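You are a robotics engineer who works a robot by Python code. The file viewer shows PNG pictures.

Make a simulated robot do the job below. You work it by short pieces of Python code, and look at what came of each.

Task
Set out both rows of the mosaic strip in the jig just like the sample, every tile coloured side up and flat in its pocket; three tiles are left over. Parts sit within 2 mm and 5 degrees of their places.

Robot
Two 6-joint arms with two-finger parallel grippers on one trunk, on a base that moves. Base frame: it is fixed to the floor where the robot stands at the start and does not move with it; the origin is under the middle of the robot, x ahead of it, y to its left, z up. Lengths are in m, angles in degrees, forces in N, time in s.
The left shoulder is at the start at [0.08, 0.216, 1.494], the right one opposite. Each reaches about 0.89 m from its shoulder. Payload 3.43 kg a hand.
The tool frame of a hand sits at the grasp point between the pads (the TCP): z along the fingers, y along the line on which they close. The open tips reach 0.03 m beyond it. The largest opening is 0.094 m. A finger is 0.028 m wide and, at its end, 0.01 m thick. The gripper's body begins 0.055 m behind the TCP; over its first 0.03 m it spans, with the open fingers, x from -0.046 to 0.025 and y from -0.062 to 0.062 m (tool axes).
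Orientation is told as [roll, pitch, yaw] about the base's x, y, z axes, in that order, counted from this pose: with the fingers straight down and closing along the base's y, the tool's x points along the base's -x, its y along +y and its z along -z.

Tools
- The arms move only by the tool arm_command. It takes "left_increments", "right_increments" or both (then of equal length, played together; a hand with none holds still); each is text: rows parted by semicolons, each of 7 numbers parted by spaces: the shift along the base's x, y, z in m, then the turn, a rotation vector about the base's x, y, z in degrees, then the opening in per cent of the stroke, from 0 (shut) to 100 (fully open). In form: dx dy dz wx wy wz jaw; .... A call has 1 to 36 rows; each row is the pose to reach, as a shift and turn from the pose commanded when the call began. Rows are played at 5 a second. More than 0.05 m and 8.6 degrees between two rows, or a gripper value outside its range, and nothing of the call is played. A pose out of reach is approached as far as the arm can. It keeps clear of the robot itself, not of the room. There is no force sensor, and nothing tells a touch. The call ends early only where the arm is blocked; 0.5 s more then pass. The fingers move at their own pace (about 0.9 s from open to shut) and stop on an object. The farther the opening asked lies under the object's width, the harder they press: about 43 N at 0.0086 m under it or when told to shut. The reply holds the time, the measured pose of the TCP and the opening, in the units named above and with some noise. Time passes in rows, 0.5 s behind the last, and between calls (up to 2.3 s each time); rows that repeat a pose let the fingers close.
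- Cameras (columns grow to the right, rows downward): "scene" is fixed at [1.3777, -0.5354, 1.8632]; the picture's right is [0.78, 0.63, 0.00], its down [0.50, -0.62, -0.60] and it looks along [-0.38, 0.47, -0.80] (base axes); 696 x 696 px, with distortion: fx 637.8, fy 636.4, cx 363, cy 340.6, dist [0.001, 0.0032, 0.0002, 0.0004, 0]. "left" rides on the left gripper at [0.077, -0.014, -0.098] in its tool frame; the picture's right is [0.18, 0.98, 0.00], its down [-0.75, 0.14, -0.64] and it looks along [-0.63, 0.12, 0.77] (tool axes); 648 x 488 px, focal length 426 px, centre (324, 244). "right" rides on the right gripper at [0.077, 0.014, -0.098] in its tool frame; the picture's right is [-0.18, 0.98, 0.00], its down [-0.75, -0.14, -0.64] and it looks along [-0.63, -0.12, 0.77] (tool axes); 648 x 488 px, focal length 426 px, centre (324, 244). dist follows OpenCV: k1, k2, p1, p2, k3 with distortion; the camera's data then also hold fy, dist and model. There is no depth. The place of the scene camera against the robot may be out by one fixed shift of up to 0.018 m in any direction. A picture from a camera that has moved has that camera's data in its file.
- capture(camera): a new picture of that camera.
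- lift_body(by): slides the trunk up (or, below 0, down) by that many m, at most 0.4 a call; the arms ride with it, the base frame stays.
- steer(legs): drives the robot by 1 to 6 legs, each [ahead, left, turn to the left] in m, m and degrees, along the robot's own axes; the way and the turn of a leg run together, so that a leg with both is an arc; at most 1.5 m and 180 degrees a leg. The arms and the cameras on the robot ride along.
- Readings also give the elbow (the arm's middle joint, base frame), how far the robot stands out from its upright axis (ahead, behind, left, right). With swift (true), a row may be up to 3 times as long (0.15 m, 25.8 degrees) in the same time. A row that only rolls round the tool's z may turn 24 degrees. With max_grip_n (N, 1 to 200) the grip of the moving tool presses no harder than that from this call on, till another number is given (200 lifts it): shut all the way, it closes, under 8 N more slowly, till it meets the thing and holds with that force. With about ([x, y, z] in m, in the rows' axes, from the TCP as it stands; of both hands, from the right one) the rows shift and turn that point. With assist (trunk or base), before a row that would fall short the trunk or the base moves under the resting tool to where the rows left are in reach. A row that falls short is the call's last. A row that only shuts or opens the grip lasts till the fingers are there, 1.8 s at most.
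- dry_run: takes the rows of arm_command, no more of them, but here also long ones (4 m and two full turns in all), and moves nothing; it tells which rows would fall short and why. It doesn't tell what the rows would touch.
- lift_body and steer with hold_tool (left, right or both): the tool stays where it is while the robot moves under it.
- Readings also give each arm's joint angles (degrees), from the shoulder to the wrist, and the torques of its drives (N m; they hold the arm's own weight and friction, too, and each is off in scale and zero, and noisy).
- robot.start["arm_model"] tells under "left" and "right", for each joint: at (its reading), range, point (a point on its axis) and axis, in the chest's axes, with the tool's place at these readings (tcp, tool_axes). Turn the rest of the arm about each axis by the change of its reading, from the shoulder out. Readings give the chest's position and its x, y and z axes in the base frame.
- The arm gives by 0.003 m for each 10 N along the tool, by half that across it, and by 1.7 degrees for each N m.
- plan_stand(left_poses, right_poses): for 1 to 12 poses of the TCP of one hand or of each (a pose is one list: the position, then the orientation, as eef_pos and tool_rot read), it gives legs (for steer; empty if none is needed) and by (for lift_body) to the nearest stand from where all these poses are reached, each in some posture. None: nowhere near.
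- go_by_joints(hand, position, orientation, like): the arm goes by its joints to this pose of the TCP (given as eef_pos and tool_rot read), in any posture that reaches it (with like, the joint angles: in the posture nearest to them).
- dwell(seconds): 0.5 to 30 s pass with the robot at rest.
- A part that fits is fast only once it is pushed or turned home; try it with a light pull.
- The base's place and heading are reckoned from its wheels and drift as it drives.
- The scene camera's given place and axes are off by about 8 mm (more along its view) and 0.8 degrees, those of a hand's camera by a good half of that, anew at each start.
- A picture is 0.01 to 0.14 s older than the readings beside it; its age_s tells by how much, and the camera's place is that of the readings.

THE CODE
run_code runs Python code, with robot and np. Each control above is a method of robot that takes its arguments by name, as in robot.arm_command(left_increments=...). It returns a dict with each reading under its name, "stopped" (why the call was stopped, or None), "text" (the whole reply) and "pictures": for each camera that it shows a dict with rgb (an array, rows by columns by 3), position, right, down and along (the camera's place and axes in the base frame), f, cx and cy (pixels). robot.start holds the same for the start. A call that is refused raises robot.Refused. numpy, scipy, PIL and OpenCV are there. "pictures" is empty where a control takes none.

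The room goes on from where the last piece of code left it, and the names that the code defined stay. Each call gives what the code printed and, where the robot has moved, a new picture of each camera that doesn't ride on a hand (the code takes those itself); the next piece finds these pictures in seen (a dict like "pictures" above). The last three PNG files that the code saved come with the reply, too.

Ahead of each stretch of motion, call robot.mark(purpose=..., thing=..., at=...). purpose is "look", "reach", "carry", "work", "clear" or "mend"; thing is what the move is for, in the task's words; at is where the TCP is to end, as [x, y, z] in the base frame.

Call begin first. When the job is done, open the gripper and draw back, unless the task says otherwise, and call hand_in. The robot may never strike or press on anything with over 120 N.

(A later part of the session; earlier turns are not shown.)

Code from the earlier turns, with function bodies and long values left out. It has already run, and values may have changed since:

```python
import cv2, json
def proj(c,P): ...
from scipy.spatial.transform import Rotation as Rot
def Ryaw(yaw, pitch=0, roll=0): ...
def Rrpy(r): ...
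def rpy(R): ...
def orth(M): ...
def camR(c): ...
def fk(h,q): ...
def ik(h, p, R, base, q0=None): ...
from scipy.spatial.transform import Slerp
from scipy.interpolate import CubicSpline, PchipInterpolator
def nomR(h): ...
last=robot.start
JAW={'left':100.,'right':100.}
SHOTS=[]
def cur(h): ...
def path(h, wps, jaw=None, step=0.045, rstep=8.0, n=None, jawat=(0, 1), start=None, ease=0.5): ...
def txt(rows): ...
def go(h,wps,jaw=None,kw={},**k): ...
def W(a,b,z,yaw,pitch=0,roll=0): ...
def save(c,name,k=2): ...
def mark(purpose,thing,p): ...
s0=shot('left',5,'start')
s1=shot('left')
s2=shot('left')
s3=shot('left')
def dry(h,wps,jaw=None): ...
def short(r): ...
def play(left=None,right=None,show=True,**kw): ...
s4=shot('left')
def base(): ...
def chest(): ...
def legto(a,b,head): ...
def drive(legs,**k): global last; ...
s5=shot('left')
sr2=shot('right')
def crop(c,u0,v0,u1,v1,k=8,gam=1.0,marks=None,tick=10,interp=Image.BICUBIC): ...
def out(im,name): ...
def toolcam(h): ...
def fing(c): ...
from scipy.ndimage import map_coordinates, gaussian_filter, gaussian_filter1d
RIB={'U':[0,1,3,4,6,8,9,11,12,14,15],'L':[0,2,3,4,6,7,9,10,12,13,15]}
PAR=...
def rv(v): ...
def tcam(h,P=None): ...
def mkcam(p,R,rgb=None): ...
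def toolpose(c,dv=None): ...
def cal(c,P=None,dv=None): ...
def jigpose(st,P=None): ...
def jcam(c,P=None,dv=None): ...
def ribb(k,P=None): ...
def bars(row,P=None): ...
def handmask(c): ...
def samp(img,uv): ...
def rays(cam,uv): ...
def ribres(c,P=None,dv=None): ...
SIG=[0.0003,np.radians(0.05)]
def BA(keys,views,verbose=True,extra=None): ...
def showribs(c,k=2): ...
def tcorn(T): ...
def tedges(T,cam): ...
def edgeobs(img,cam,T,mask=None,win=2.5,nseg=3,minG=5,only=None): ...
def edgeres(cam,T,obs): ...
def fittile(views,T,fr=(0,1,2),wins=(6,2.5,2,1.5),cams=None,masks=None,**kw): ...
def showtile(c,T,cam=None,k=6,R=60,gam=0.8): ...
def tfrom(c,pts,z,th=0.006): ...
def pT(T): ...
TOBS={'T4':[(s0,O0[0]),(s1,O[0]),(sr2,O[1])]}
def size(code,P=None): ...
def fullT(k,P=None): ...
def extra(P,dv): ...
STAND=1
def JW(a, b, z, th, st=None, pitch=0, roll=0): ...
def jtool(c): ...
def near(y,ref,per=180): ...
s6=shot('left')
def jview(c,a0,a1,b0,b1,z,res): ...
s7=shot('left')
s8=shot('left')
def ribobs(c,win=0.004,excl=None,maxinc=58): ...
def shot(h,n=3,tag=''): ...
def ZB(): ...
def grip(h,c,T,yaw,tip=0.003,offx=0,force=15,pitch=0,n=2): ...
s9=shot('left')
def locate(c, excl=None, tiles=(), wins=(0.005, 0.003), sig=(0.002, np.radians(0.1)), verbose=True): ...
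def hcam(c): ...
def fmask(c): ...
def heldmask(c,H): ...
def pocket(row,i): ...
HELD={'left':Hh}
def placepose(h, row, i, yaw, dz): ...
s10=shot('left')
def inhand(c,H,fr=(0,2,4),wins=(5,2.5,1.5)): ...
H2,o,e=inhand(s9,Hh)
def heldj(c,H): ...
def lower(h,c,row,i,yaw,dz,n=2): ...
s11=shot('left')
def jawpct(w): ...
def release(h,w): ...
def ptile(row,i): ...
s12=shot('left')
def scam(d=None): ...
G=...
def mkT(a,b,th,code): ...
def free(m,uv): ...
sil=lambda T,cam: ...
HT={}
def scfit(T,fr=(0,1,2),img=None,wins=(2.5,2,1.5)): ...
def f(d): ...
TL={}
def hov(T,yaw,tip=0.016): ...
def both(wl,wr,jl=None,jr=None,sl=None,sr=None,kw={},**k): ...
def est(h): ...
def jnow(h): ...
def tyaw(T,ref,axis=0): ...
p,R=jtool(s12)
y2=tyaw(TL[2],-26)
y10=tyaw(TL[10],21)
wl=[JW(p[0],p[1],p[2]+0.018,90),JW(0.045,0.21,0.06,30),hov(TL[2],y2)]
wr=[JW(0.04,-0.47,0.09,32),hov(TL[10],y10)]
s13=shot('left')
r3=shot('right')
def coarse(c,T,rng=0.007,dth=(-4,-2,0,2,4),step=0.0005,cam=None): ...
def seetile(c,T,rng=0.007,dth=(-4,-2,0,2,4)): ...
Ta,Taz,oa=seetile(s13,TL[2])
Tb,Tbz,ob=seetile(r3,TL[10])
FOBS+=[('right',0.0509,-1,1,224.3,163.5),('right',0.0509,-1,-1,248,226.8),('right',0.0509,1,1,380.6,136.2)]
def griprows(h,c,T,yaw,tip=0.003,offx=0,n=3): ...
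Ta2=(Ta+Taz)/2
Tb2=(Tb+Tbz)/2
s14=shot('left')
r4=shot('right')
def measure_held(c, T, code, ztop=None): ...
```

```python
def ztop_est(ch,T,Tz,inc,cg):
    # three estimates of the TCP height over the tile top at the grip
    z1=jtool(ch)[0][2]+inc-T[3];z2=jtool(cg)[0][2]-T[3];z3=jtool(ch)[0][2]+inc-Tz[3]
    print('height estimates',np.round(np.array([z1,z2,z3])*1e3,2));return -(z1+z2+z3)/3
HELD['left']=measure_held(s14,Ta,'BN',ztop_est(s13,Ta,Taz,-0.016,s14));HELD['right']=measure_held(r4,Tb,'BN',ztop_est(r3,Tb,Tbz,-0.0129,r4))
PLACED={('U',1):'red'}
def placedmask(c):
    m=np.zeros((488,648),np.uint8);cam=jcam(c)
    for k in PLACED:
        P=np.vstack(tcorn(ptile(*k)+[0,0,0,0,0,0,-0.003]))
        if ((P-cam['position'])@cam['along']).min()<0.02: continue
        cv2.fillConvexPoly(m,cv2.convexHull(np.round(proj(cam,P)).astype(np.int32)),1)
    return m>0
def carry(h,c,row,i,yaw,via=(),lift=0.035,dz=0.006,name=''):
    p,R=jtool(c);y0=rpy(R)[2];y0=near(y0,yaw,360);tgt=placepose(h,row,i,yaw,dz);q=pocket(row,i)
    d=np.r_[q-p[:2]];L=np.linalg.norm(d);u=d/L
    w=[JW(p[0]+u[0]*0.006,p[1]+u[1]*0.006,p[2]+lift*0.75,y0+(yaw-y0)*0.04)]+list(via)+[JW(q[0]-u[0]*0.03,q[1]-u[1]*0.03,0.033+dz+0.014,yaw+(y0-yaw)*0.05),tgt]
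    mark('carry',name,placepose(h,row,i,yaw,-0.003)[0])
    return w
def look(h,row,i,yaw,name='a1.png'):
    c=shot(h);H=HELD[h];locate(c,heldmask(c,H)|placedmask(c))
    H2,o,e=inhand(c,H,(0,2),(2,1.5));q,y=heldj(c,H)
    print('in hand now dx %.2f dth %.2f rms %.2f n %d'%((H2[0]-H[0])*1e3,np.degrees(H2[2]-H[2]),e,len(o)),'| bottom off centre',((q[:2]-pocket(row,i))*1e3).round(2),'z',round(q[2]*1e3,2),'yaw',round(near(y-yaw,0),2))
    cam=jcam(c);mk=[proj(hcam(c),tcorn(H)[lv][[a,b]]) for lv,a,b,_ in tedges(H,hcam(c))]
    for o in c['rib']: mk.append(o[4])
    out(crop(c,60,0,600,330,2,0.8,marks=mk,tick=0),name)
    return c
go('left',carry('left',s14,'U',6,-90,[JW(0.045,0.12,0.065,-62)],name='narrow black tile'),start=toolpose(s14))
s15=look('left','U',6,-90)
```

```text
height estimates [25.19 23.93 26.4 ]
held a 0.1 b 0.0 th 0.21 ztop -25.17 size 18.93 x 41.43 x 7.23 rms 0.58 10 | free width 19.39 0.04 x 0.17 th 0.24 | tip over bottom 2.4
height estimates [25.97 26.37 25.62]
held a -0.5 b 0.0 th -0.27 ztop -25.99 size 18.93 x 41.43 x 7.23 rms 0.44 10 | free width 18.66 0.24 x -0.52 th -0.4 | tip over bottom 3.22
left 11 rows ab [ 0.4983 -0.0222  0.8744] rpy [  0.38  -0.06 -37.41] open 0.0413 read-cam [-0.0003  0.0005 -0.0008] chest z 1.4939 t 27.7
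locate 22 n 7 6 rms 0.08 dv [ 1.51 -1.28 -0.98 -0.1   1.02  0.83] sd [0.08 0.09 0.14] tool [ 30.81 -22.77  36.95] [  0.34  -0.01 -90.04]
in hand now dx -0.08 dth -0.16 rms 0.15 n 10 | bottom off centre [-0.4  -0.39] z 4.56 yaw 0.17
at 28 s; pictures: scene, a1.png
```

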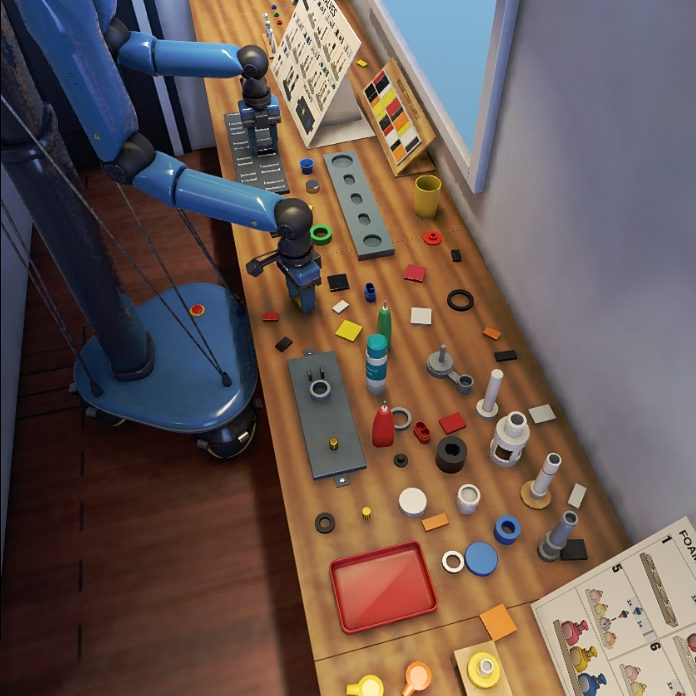

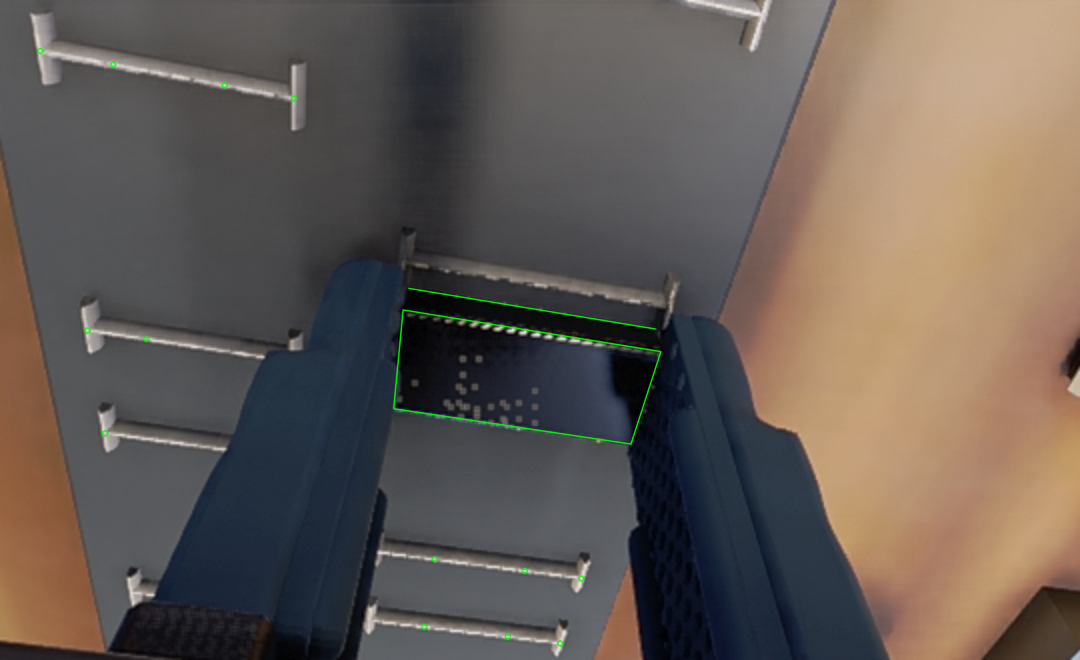

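```python
def depth(h,row,i):
    H=HELD[h];tb=-0.03-(H[3]-H[6]);k=RIB[row]
    return -0.0026 if k[i]-k[i-1]==2 else max(-0.0026,-(tb-0.0004))
def setdown(h,c,row,i,yaw,name,wopen=0.008,tol=0.001):
    H=HELD[h];play(**{h:lower(h,c,row,i,yaw,depth(h,row,i))})
    c2=look(h,row,i,yaw,'a1.png');q,y=heldj(c2,H);e=q[:2]-pocket(row,i)
    if np.abs(e).max()>tol or q[2]>-0.0008 or abs(near(y-yaw,0))>1.5:
        print('NOT RELEASED');return c2,False
    return letgo(h,c2,row,i,name,wopen),True
def letgo(h,c2,row,i,name,wopen=0.008):
    H=HELD[h];mark('clear',name,toolpose(c2)[0]+[0,0,0.03]);release(h,H[5]+wopen);PLACED[(row,i)]=name
    c3=shot(h);locate(c3,placedmask(c3))
    T=ptile(row,i);cam=jcam(c3);T2,O,e=fittile([c3],T,(0,1,2),(2.5,1.5),only=lambda lv,i,j:lv==0 and not any(x[0]==1 and x[1]==i for x in tedges(T,cam)),minG=2.5,nseg=4)
    print('set: off',((T2-T)[:2]*1e3).round(2),round(np.degrees(T2[2]),2),'rms',round(e,2),len(O[0]))
    out(np.hstack([showtile(c3,T,R=100,k=4,gam=0.7),crop(c3,*(proj(cam,[*T[:2],T[3]]).astype(int)-100),*(proj(cam,[*T[:2],T[3]]).astype(int)+100),4,0.7,tick=0)]),'a2.png')
    return c3
s16,ok=setdown('left',s15,'U',6,-90,'narrow black tile')
```

```text
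inc [ 0.0001  0.0007 -0.0066 -0.2626  0.2152 -0.1719  0.    ]
left 2 rows ab [ 0.4995 -0.023   0.8687] rpy [ -0.21   0.18 -37.51] open 0.0413 read-cam [-0.0006 -0.     -0.0019] chest z 1.4938 t 28.6
locate 23 n 7 6 rms 0.1 dv [ 1.06 -0.89 -0.28 -0.18  0.58  1.51] sd [0.07 0.09 0.13] tool [ 31.75 -22.92  31.42] [ -0.24   0.2  -90.11]
in hand now dx -0.09 dth -0.15 rms 0.21 n 10 | bottom off centre [ 0.21 -0.42] z -0.98 yaw 0.1
left 1 rows ab [ 0.4995 -0.0229  0.8683] rpy [ -0.22   0.19 -37.51] open 0.0493 read-cam [-0.0005 -0.     -0.0019] chest z 1.4939 t 29.3
locate 24 n 6 7 rms 0.08 dv [ 1.   -0.98 -0.32  0.44  0.06  1.99] sd [0.08 0.08 0.13] tool [ 31.75 -22.9   30.98] [ -0.2    0.21 -90.08]
set: off [-0.24  0.36] 0.25 rms 0.47 8
at 29 s; pictures: scene, a1.png, a2.png
```

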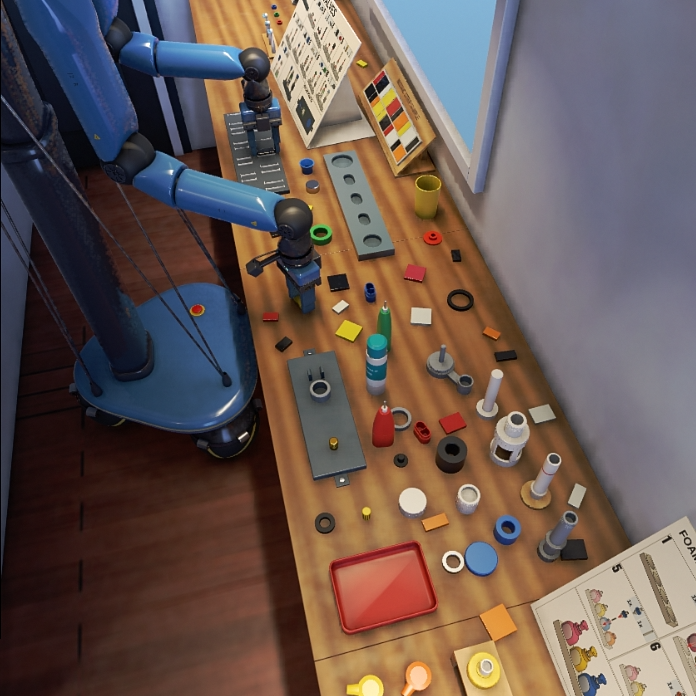

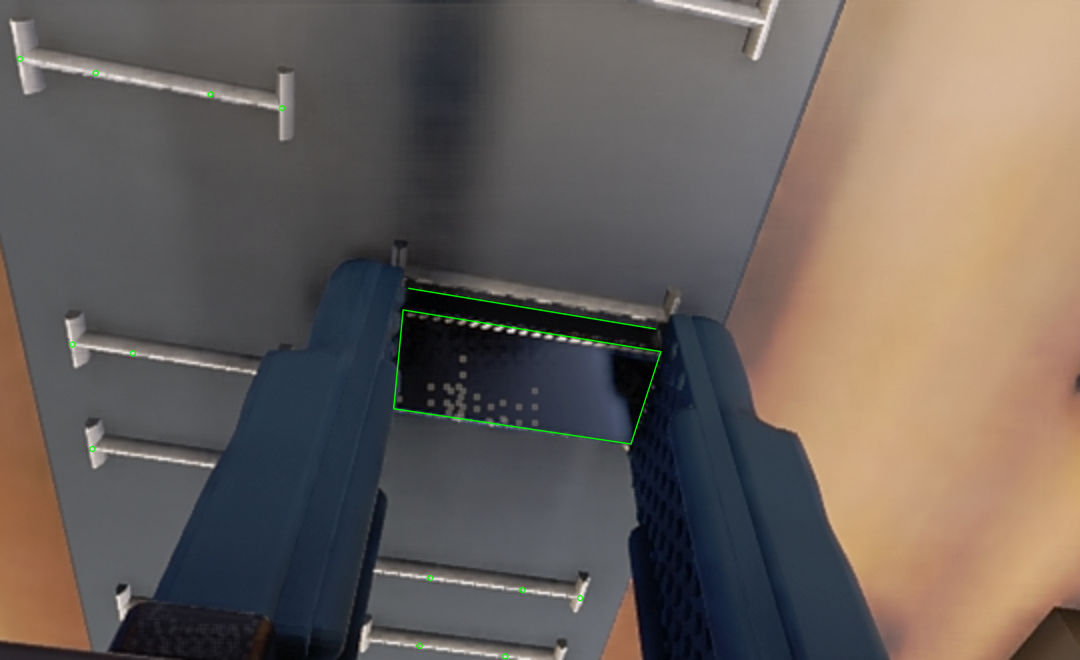

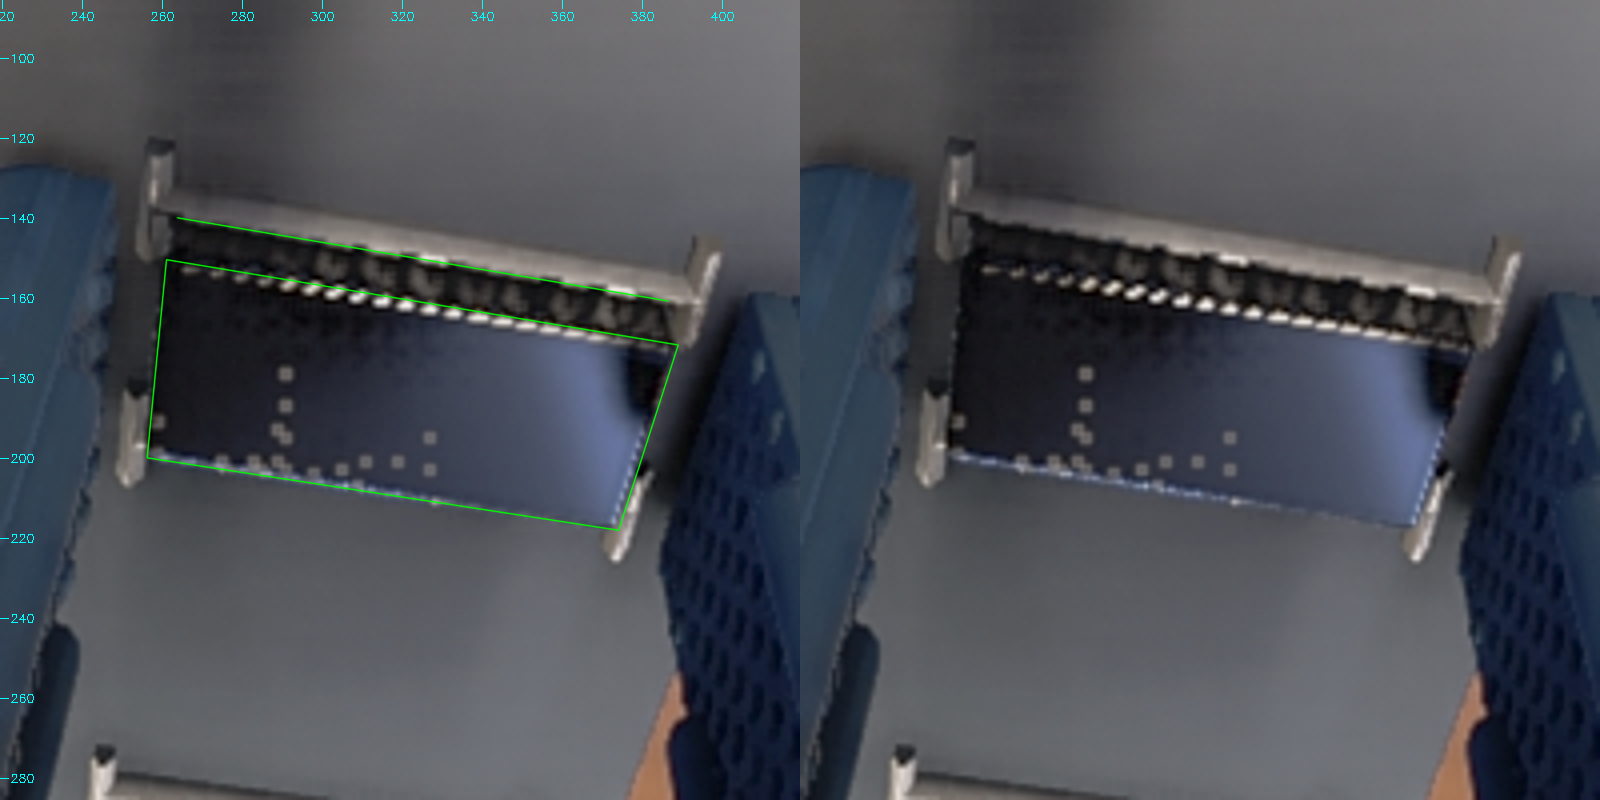

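```python
p,R=jtool(s16)
wl=[JW(p[0],p[1]+0.002,p[2]+0.02,-90),JW(0.01,0.12,0.10,-45),JW(-0.01,0.27,0.13,0)]
wr=carry('right',r4,'U',8,90,[JW(0.028,-0.35,0.07,52)],name='long yellow tile')
both(wl,wr,None,None,sl=toolpose(s16),sr=toolpose(r4))
r5=look('right','U',8,90)
```

```text
left 15 rows ab [0.4582 0.2697 0.9672] rpy [ 0.12 -0.49 52.25] open 0.0493 read-cam [-0.0005 -0.0006 -0.0006] chest z 1.4938 t 32.9
right 15 rows ab [ 0.4971 -0.0907  0.8752] rpy [ -0.15   0.26 142.78] open 0.0414 read-cam [0.0015 0.0007 0.002 ] chest z 1.4938 t 32.9
locate 25 n 5 7 rms 0.44 dv [ 0.43  0.15  0.76  0.8  -0.88  1.51] sd [0.17 0.1  0.19] tool [ 31.34 -90.23  40.9 ] [-0.22  0.26 90.19]
in hand now dx 0.04 dth 0.56 rms 0.28 n 10 | bottom off centre [ 0.06 -0.9 ] z 7.69 yaw -0.08
at 33 s; pictures: scene, a1.png
```

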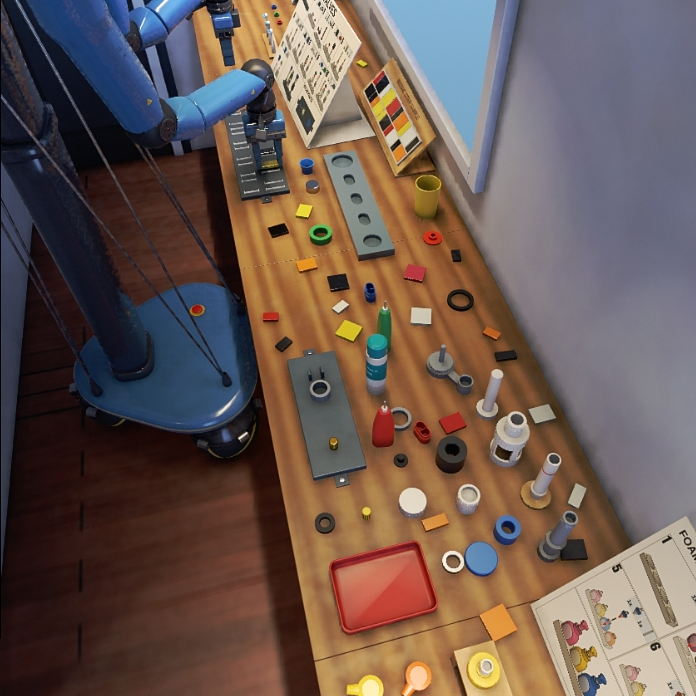

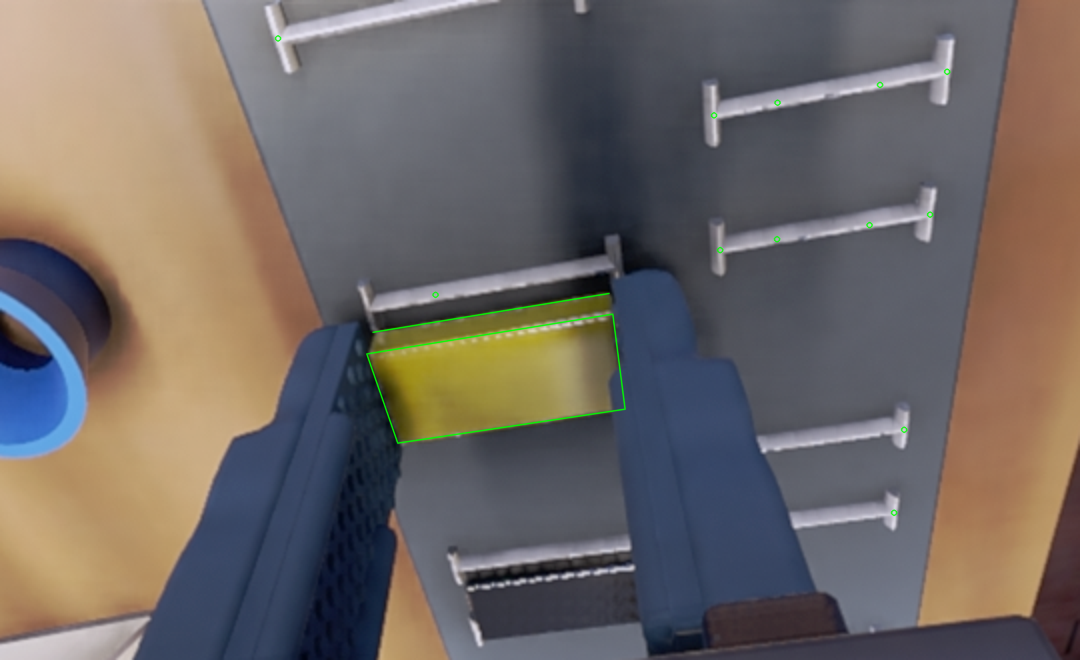

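```python
def ribprof(c,excl):
    cam=jcam(c);g=c['rgb'].astype(float).mean(2);m=handmask(c)|excl;t=np.arange(-0.004,0.00401,0.00005);C=cam['position'];R=[]
    for row in 'UL':
        a0,a1=bars(row)
        for k in RIB[row]:
            b=ribb(k)
            for kind,ctr,al,ac,half in [('s',[(a0+a1)/2,b,0],[1,0,0],[0,1,0],0.012),('b',[a0,b-0.0026,0],[0,1,0],[1,0,0],0.0008),('b',[a1,b-0.0026,0],[0,1,0],[1,0,0],0.0008)]:
                ctr,al,ac=map(lambda x:np.array(x,float),(ctr,al,ac));tn=(ctr-C)@ac/C[2];ac=ac*np.sign(tn)
                Pn=ctr+np.linspace(-half,half,21)[:,None,None]*al+t[None,:,None]*ac
                if (ctr-C)@cam['along']<0.03: continue
                uv=proj(cam,Pn)
                if free(m,uv): R.append((kind,abs(tn),samp(g,uv).mean(0)))
    return R
im=np.full((900,1500,3),255,np.uint8)
for col,c in enumerate((s15,s10,r5)):
    R=sorted(ribprof(c,heldmask(c,HELD[c['hand']])|placedmask(c)),key=lambda x:(x[0],x[1]))[:12]
    for j,(kind,tn,pr) in enumerate(R):
        x=col*500+np.arange(161)*3;y=(j*72+90-(pr-pr.min())*0.45)
        cv2.polylines(im,[np.c_[x,y].astype(np.int32)],False,(0,0,0),1);cv2.putText(im,'%s %.2f'%(kind,tn),(col*500+5,j*72+60),0,0.5,(200,0,0),1)
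    for d in(-2,-1,0,1,2): cv2.line(im,(col*500+240+60*d,0),(col*500+240+60*d,900),(0,0,255) if d==0 else (200,200,200),1)
out(im,'a1.png')
```

```text
at 33 s; pictures: a1.png
```

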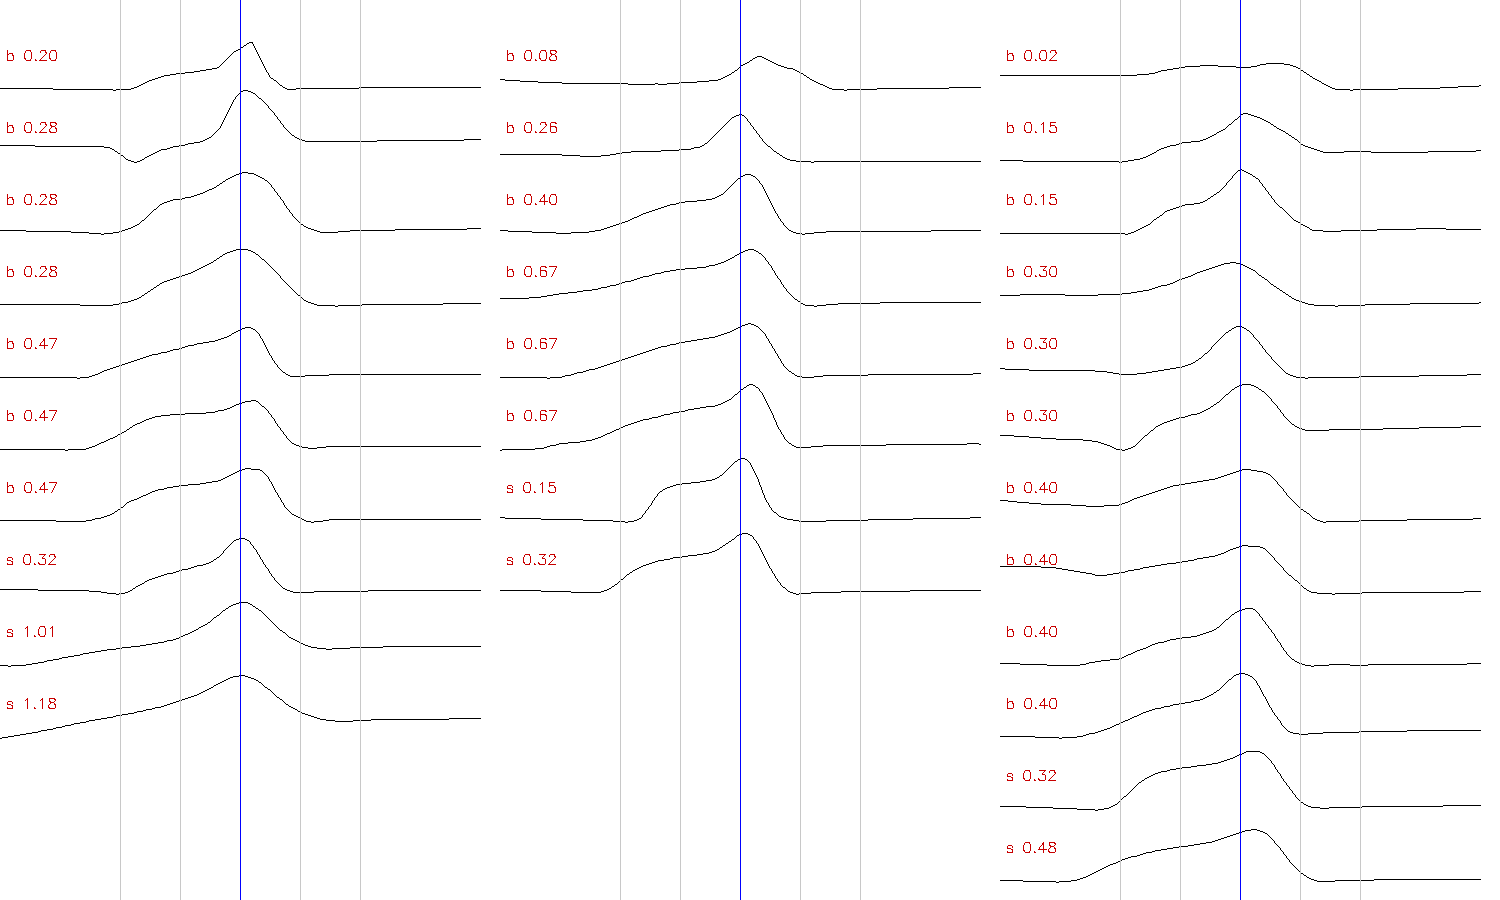

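```python
def ribobs(c,win=0.004,excl=None,maxinc=58):
    cam=jcam(c);g=c['rgb'].astype(float).mean(2);m=handmask(c)
    if excl is not None: c['excl']=excl
    if 'excl' in c: m=m|c['excl']
    obs=[];w=win*0.6;t=np.arange(-w,w+0.0005+1e-9,0.00005);C=cam['position']
    def meas(ctr,along,across,half):
        tn=(ctr-C)@across/C[2];across=across*(1 if tn>=0 else -1);tn=abs(tn)
        Pn=ctr+np.linspace(-half,half,21)[:,None,None]*along+t[None,:,None]*across
        if ((Pn[0,0]-C)@cam['along'])<0.02: return None
        uv=proj(cam,Pn)
        if not free(m,uv): return None
        pr=gaussian_filter1d(samp(g,uv).mean(0),1.5);i=pr.argmax()
        if i<2 or i>len(t)-14: return None
        bg=np.median(pr[min(i+24,len(t)-4):i+40])
        if pr[i]-bg<25: return None
        if tn>=0.24:
            gr=-gaussian_filter1d(pr,2.5,order=1);j=i+gr[i:i+30].argmax()
            if j>=len(t)-2: return None
            k=np.arange(max(i,j-8),min(j+9,len(t)));wt=np.clip(gr[k]-0.6*gr[j],0,None)
            x=(t[k]*wt).sum()/wt.sum()-0.0005
        else:
            th=bg+0.75*(pr[i]-bg);l=i;r=i
            while l>0 and pr[l]>th:l-=1
            while r<len(t)-1 and pr[r]>th:r+=1
            if l==0 or r==len(t)-1 or t[r]-t[l]>0.0013: return None
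            x=(t[l]+t[r])/2
        return proj(cam,ctr+across*x),tn
    A=np.array([1.,0,0]);B=np.array([0,1.,0])
    for row in 'UL':
        a0,a1=bars(row)
        for k in RIB[row]:
            b=ribb(k)
            if np.degrees(np.arctan2(np.hypot(C[0]-a0,C[1]-b),C[2]))>maxinc: continue
            for f in (0.28,0.72):
                r=meas(np.array([a0+(a1-a0)*f,b,0]),A,B,(a1-a0)*0.16)
                if r: obs.append(('s',row,k,f,r[0],r[1]))
            for e,a in enumerate((a0,a1)):
                for s in(-1,1):
                    r=meas(np.array([a,b+s*0.0026,0]),B,A,0.0008)
                    if r: obs.append(('b',row,k,e,r[0],r[1]))
    c['rib']=obs;return obs
PAR['jig'][5]=0
src_BA_note=None
s11['excl']=s10['excl']=s12['excl']=heldmask(s10,H2)
V=[s0,s1,s2,s3,s4,sr2,s5,s6,s7,s8,s9,s10,s11,s15,SHOTS[23],r5]
s15['excl']=SHOTS[23]['excl']=heldmask(s15,HELD['left']);r5['excl']=heldmask(r5,HELD['right'])|placedmask(r5)
TOBS['T2'].append((s13,oa));V.append(s13)
_extra=extra
def extra(P,dv): return np.r_[_extra(P,dv),P['jig'][5]/1e-5]
SIG[:]=[0.0008,np.radians(0.07)]
for it in range(2):
    for c in V:
        if c.get('rib'): ribobs(c,0.004)
    BA(['HEl','HEr','fw','jig','J0','J1','T4','T1','T2','TS'],V,it==1,extra=extra)
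locate(r5);HELD['right']=measure_held(r5,Tb,'BN',HELD['right'][3])
q,y=heldj(r5,HELD['right']);print((q[:2]-pocket('U',8))*1e3,q[2]*1e3,y)
```

```text
HEl [-2.03  1.38  4.69  4.25 -0.31  2.74] +- [0.26 0.19 0.38 1.08 1.04 1.  ]
HEr [ 0.26  5.06  0.28 -3.36  4.07 -0.6 ] +- [0.34 0.31 0.46 1.96 1.84 1.21]
fw [13.76  0.92] +- [0.07 0.11]
jig [ 22.46   8.99  54.    -8.99 -43.95  -0.  ] +- [0.03 0.02 0.09 0.02 0.08 0.01]
J0 [463.89   7.98 835.71   0.01   0.1    1.59] +- [0.43 0.45 0.61 0.87 0.98 1.24]
J1 [467.79  -0.36 835.56  -0.69   0.15  -8.57] +- [0.28 0.3  0.48 0.75 0.86 1.  ]
T4 [  85.1  -260.46 1099.01] +- [0.21 0.38 6.07]
T1 [ -53.4   216.21 2517.78] +- [0.17 0.33 4.96]
T2 [  62.24  253.14 4264.31] +- [0.21 0.37 4.13]
TS [-8.07  7.37  3.49] +- [0.22 0.14 0.08]
finger rms 0.59
0 left 0 rms px None [ 0.39 -0.1  -0.24  0.19 -0.09  0.11]
2 left 34 rms px 0.15 [ 0.59 -0.35  1.14  0.1  -0.02  0.22]
3 left 54 rms px 0.12 [-0.25 -0.44 -0.47 -0.25  0.01 -0.99]
4 left 58 rms px 0.12 [-0.8   0.95 -0.2   0.25  0.11  0.08]
5 left 11 rms px 0.1 [ 0.02  0.04 -0.23 -0.09 -0.2   0.6 ]
8 right 39 rms px 0.16 [-0.65  0.14 -0.22  0.2   0.36  0.31]
7 left 0 rms px None [ 0.34  0.74  0.28  0.35 -0.23 -0.04]
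9 left 0 rms px None [-0.62  0.04 -0.81  0.06  0.13  0.26]
11 left 0 rms px None [-0.03  0.14 -0.02 -0.33  0.03  0.3 ]
13 left 10 rms px 0.15 [-0.71  0.05  0.58  0.5  -0.36 -0.38]
14 left 9 rms px 0.16 [ 0.79  0.45 -0.23 -0.16  0.18 -0.44]
15 left 17 rms px 0.08 [ 0.02 -0.18 -0.45  0.1   0.02  0.31]
16 left 15 rms px 0.08 [-0.81 -0.59  0.19  0.17  0.3   0.45]
22 left 23 rms px 0.13 [ 0.8  -0.6  -0.64  0.12  0.38 -0.37]
23 left 20 rms px 0.1 [ 0.31 -0.19  0.07 -0.15 -0.03  0.5 ]
25 right 20 rms px 0.11 [ 0.6   0.26  1.   -0.23 -0.29 -0.57]
18 left 7 rms px 0.27 [-0.08 -0.26  0.49  0.29  0.25 -0.19]
locate 25 n 6 16 rms 0.11 dv [ 0.56  0.25  1.03  0.01 -0.9  -0.57] sd [0.09 0.08 0.1 ] tool [ 31.41 -90.84  41.61] [-0.19  0.26 90.14]
held a -0.3 b 0.0 th 0.23 ztop -25.99 size 18.97 x 41.43 x 7.37 rms 0.11 10 | free width 18.95 0.1 x -0.33 th 0.23 | tip over bottom 3.36
[ 0.0236 -1.4956] 8.251937581608622 90.36548391738413
at 33 s; pictures: none, as the robot has not moved
```

```python
r6,ok=setdown('right',r5,'U',8,90,'long yellow tile')
```

```text
inc [-0.001   0.0009 -0.0109  0.006   0.3196 -0.3661  0.    ]
right 2 rows ab [ 0.4977 -0.0909  0.8651] rpy [  0.4    0.1  142.92] open 0.0414 read-cam [0.0013 0.0017 0.0008] chest z 1.494 t 33.7
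locate 26 n 8 15 rms 0.19 dv [-0.16  0.4   1.58 -1.05 -3.54 -1.49] sd [0.09 0.06 0.09] tool [ 31.96 -89.93  31.44] [ 0.32  0.26 90.23]
in hand now dx 0.22 dth 0.03 rms 0.17 n 10 | bottom off centre [ 0.29 -0.59] z -1.91 yaw 0.45
right 1 rows ab [ 0.5    -0.0895  0.8639] rpy [  0.3   -0.04 142.66] open 0.0497 read-cam [ 0.0019 -0.0015  0.0003] chest z 1.4939 t 34.2
locate 27 n 5 14 rms 0.15 dv [ 0.04 -0.    0.5  -1.83 -2.47 -0.56] sd [0.08 0.07 0.11] tool [ 32.97 -90.15  28.92] [ 0.29  0.09 90.02]
set: off [-0.    0.38] 0.17 rms 0.06 4
at 34 s; pictures: scene, a1.png, a2.png
```

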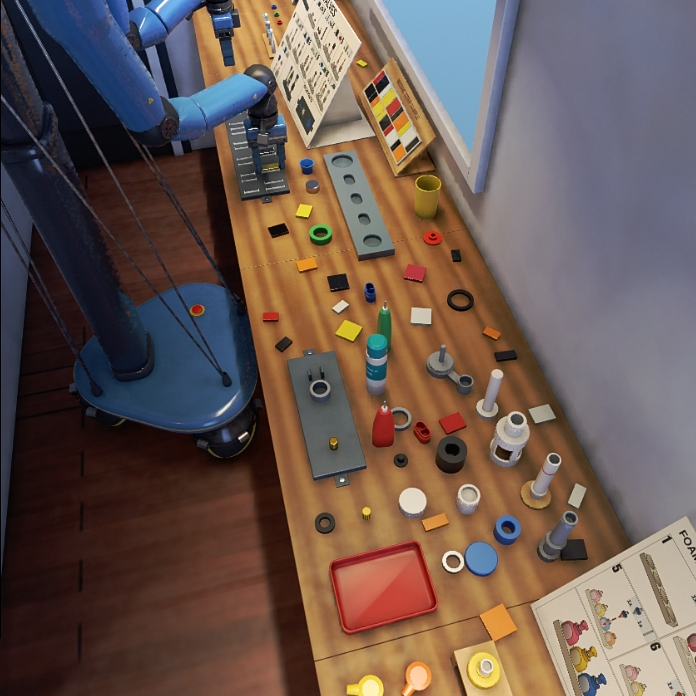

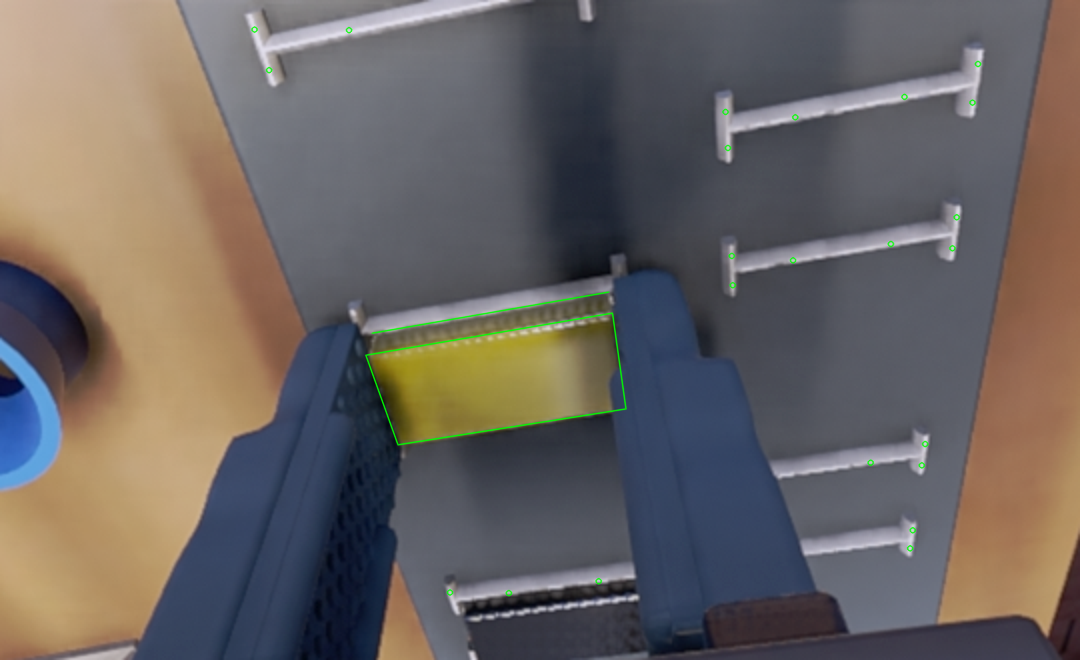

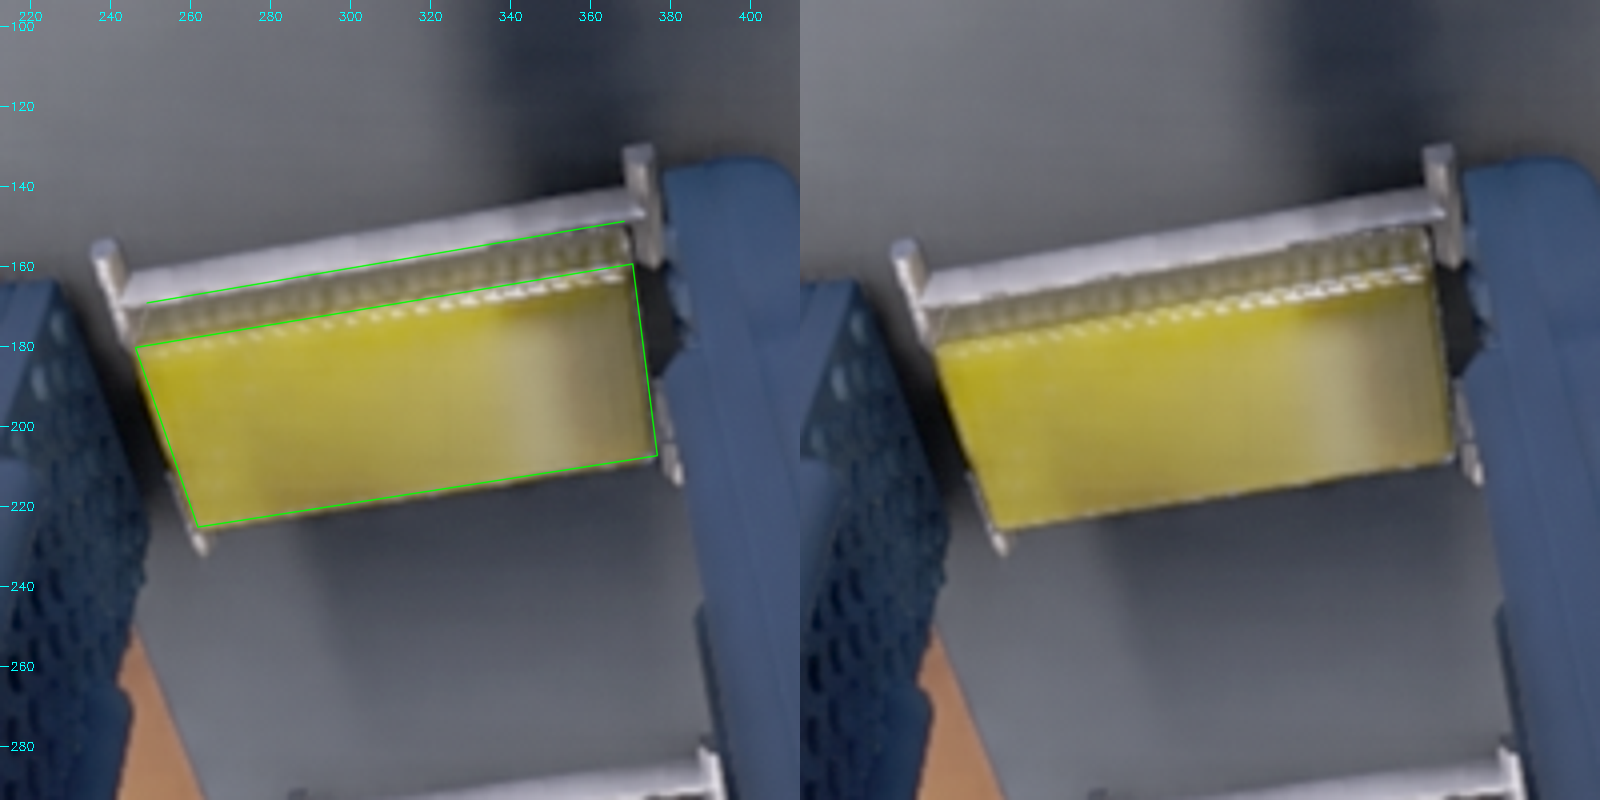

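```python
def path(h,wps,jaw=None,step=0.047,rstep=8.3,n=None,jawat=(0.25,0.8),start=None,ease=None):
    p0,R0=est(h) if start is None else start
    P=np.array([p0]+[w[0] for w in wps]);Rs=Rot.from_matrix([R0]+[w[1] for w in wps])
    d=np.maximum(np.linalg.norm(np.diff(P,axis=0),axis=1)/step,np.degrees((Rs[1:]*Rs[:-1].inv()).magnitude())/rstep)+1e-3
    s=np.r_[0,np.cumsum(d)];fp=PchipInterpolator(s,P);fr=Slerp(s,Rs)
    N=max(2,int(np.ceil(s[-1]))) if n is None else n
    while True:
        v=np.ones(N)
        if N>=5: v[0]=0.45;v[1]=0.85;v[-3:]=[0.75,0.35,0.08]
        elif N==4: v[:]=[0.6,1,0.5,0.1]
        elif N==3: v[:]=[0.8,1,0.2]
        elif N==2: v[:]=[1,0.5]
        t=np.arange(N+1)/N;u=np.clip(np.r_[0,np.cumsum(v)]/v.sum()*s[-1],0,s[-1])
        Q=fp(u);RR=fr(u)
        if np.linalg.norm(np.diff(Q,axis=0),axis=1).max()<=min(step*1.05,0.0495) and np.degrees((RR[1:]*RR[:-1].inv()).magnitude()).max()<=min(rstep*1.03,8.55): break
        N+=1
    j0=JAW[h];j1=j0 if jaw is None else jaw
    J=j0+(j1-j0)*np.clip((t-jawat[0])/(jawat[1]-jawat[0]),0,1)
    rv_=(RR*Rot.from_matrix(R0).inv()).as_rotvec(degrees=True)
    return np.c_[Q-p0,rv_,J][1:]
CMD={'left':est('left')[0].copy(),'right':toolpose(r6)[0].copy()}
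_play2=play
def play(left=None,right=None,show=True,**kw):
    r=_play2(left,right,show,**kw)
    for h,x in(('left',left),('right',right)):
        if x is not None: CMD[h]=CMD[h]+x[-1,:3]
    return r
_shot3=shot
def shot(h,n=3,tag=''):
    c=_shot3(h,n,tag);c['cmd']=CMD[h].copy();return c
def lag(c): return ((jigpose(c['stand'])[1].T@(toolpose(c)[0]-c['cmd']))*1e3).round(2)
def reach(h,c,k,yaw,name,via=(),tip=0.016,lift=0.02,axis=0,other=None):
    T=TL[k];p,R=jtool(c);y0=rpy(R)[2];y0=near(y0,yaw,360);u=T[:2]-p[:2];u/=np.linalg.norm(u)
    w=[JW(p[0]+u[0]*0.001,p[1]+u[1]*0.001,p[2]+lift,y0)]+list(via)+[JW(T[0]-u[0]*0.03,T[1]-u[1]*0.03,ZB()+0.03+tip+0.02,yaw+(y0-yaw)*0.05),hov(T,yaw,tip)]
    mark('reach',name,hov(T,yaw,0.003)[0])
    return w,jawpct(T[4+axis]+0.011)
def pick(h,k,yaw,axis=0,tip=0.003,offx=0,png='a3.png'):
    code=G[k][3];c=shot(h);T,Tz,o=seetile(c,TL[k]);print('lag',lag(c))
    a=showtile(c,T,R=90,k=4,gam=.7);out(a,png)
    p,R=jtool(c)
    if len(o)<9 or np.linalg.norm(T[:2]-p[:2])>0.009 or abs(Tz[3]-T[3])>0.003: raise RuntimeError('check the tile picture')
    T2=(T+Tz)/2;y=tyaw(T2,yaw,axis);rows=griprows(h,c,T2,y,tip,offx);play(**{h:rows},max_grip_n=15)
    g=shot(h);print('lag',lag(g))
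    if abs(last[h+'_opening']-T[4+axis])>0.001: raise RuntimeError('opening does not fit')
    HELD[h]=measure_held(g,T,code if axis==0 else code[::-1],ztop_est(c,T,Tz,rows[-1,2],g))
    out(np.hstack([a,showtile(g,HELD[h],hcam(g),R=90,k=4,gam=.7)]),png)
    return g
TL[11]=HT[11];y=tyaw(TL[11],78)
w,j=reach('right',r6,11,y,'small red tile',[JW(-0.005,-0.30,0.07,85)])
go('right',w,j,start=toolpose(r6))
g=pick('right',11,y)
go('right',carry('right',g,'L',7,90,[JW(-0.032,-0.33,0.065,84)],name='small red tile'),start=toolpose(g))
c=look('right','L',7,90);print('lag',lag(c))
```

```text
right 16 rows ab [ 0.4151 -0.5645  0.8659] rpy [ -0.11  -0.33 130.19] open 0.0435 read-cam [ 0.0014 -0.     -0.0004] chest z 1.494 t 38.2
tile a -46.7 b -567.5 th -13.05 zto rms 0.42 15 | z free: dz -0.99 0.51 | size [31.19 18.76] 0.51 | tool [ -47.5 -565.1   29.7] [-0.1 -0.4 77.6]
lag [-2.38  0.58 -0.84]
right inc [ 0.0023 -0.0006 -0.0118 -0.3536 -0.1504 -0.406  45.1174]
right 4 rows ab [ 0.4176 -0.5646  0.8548] rpy [  0.     0.27 129.72] open 0.0311 read-cam [ 0.0006 -0.0008 -0.0008] chest z 1.494 t 40.2
lag [-1.34  2.7  -0.35]
height estimates [25.28 25.76 26.27]
held a -1.7 b 0.0 th 0.54 ztop -25.77 size 18.97 x 31.48 x 7.37 rms 0.72 10 | free width 18.44 0.35 x -1.82 th 0.48 | tip over bottom 3.14
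right 16 rows ab [ 0.4399 -0.0442  0.8733] rpy [  0.04  -0.14 142.09] open 0.0311 read-cam [ 0.0016 -0.0001  0.0006] chest z 1.4941 t 43.8
locate 30 n 2 16 rms 0.11 dv [ 1.47 -0.32  1.44 -0.42 -1.39  0.44] sd [0.25 0.2  0.2 ] tool [-26.44 -46.07  39.43] [-0.   -0.1  89.51]
in hand now dx -0.20 dth -0.49 rms 0.39 n 9 | bottom off centre [ 0.01 -2.79] z 6.29 yaw 0.05
lag [-1.32 -0.14 -0.06]
at 44 s; pictures: scene, a3.png, a1.png
```

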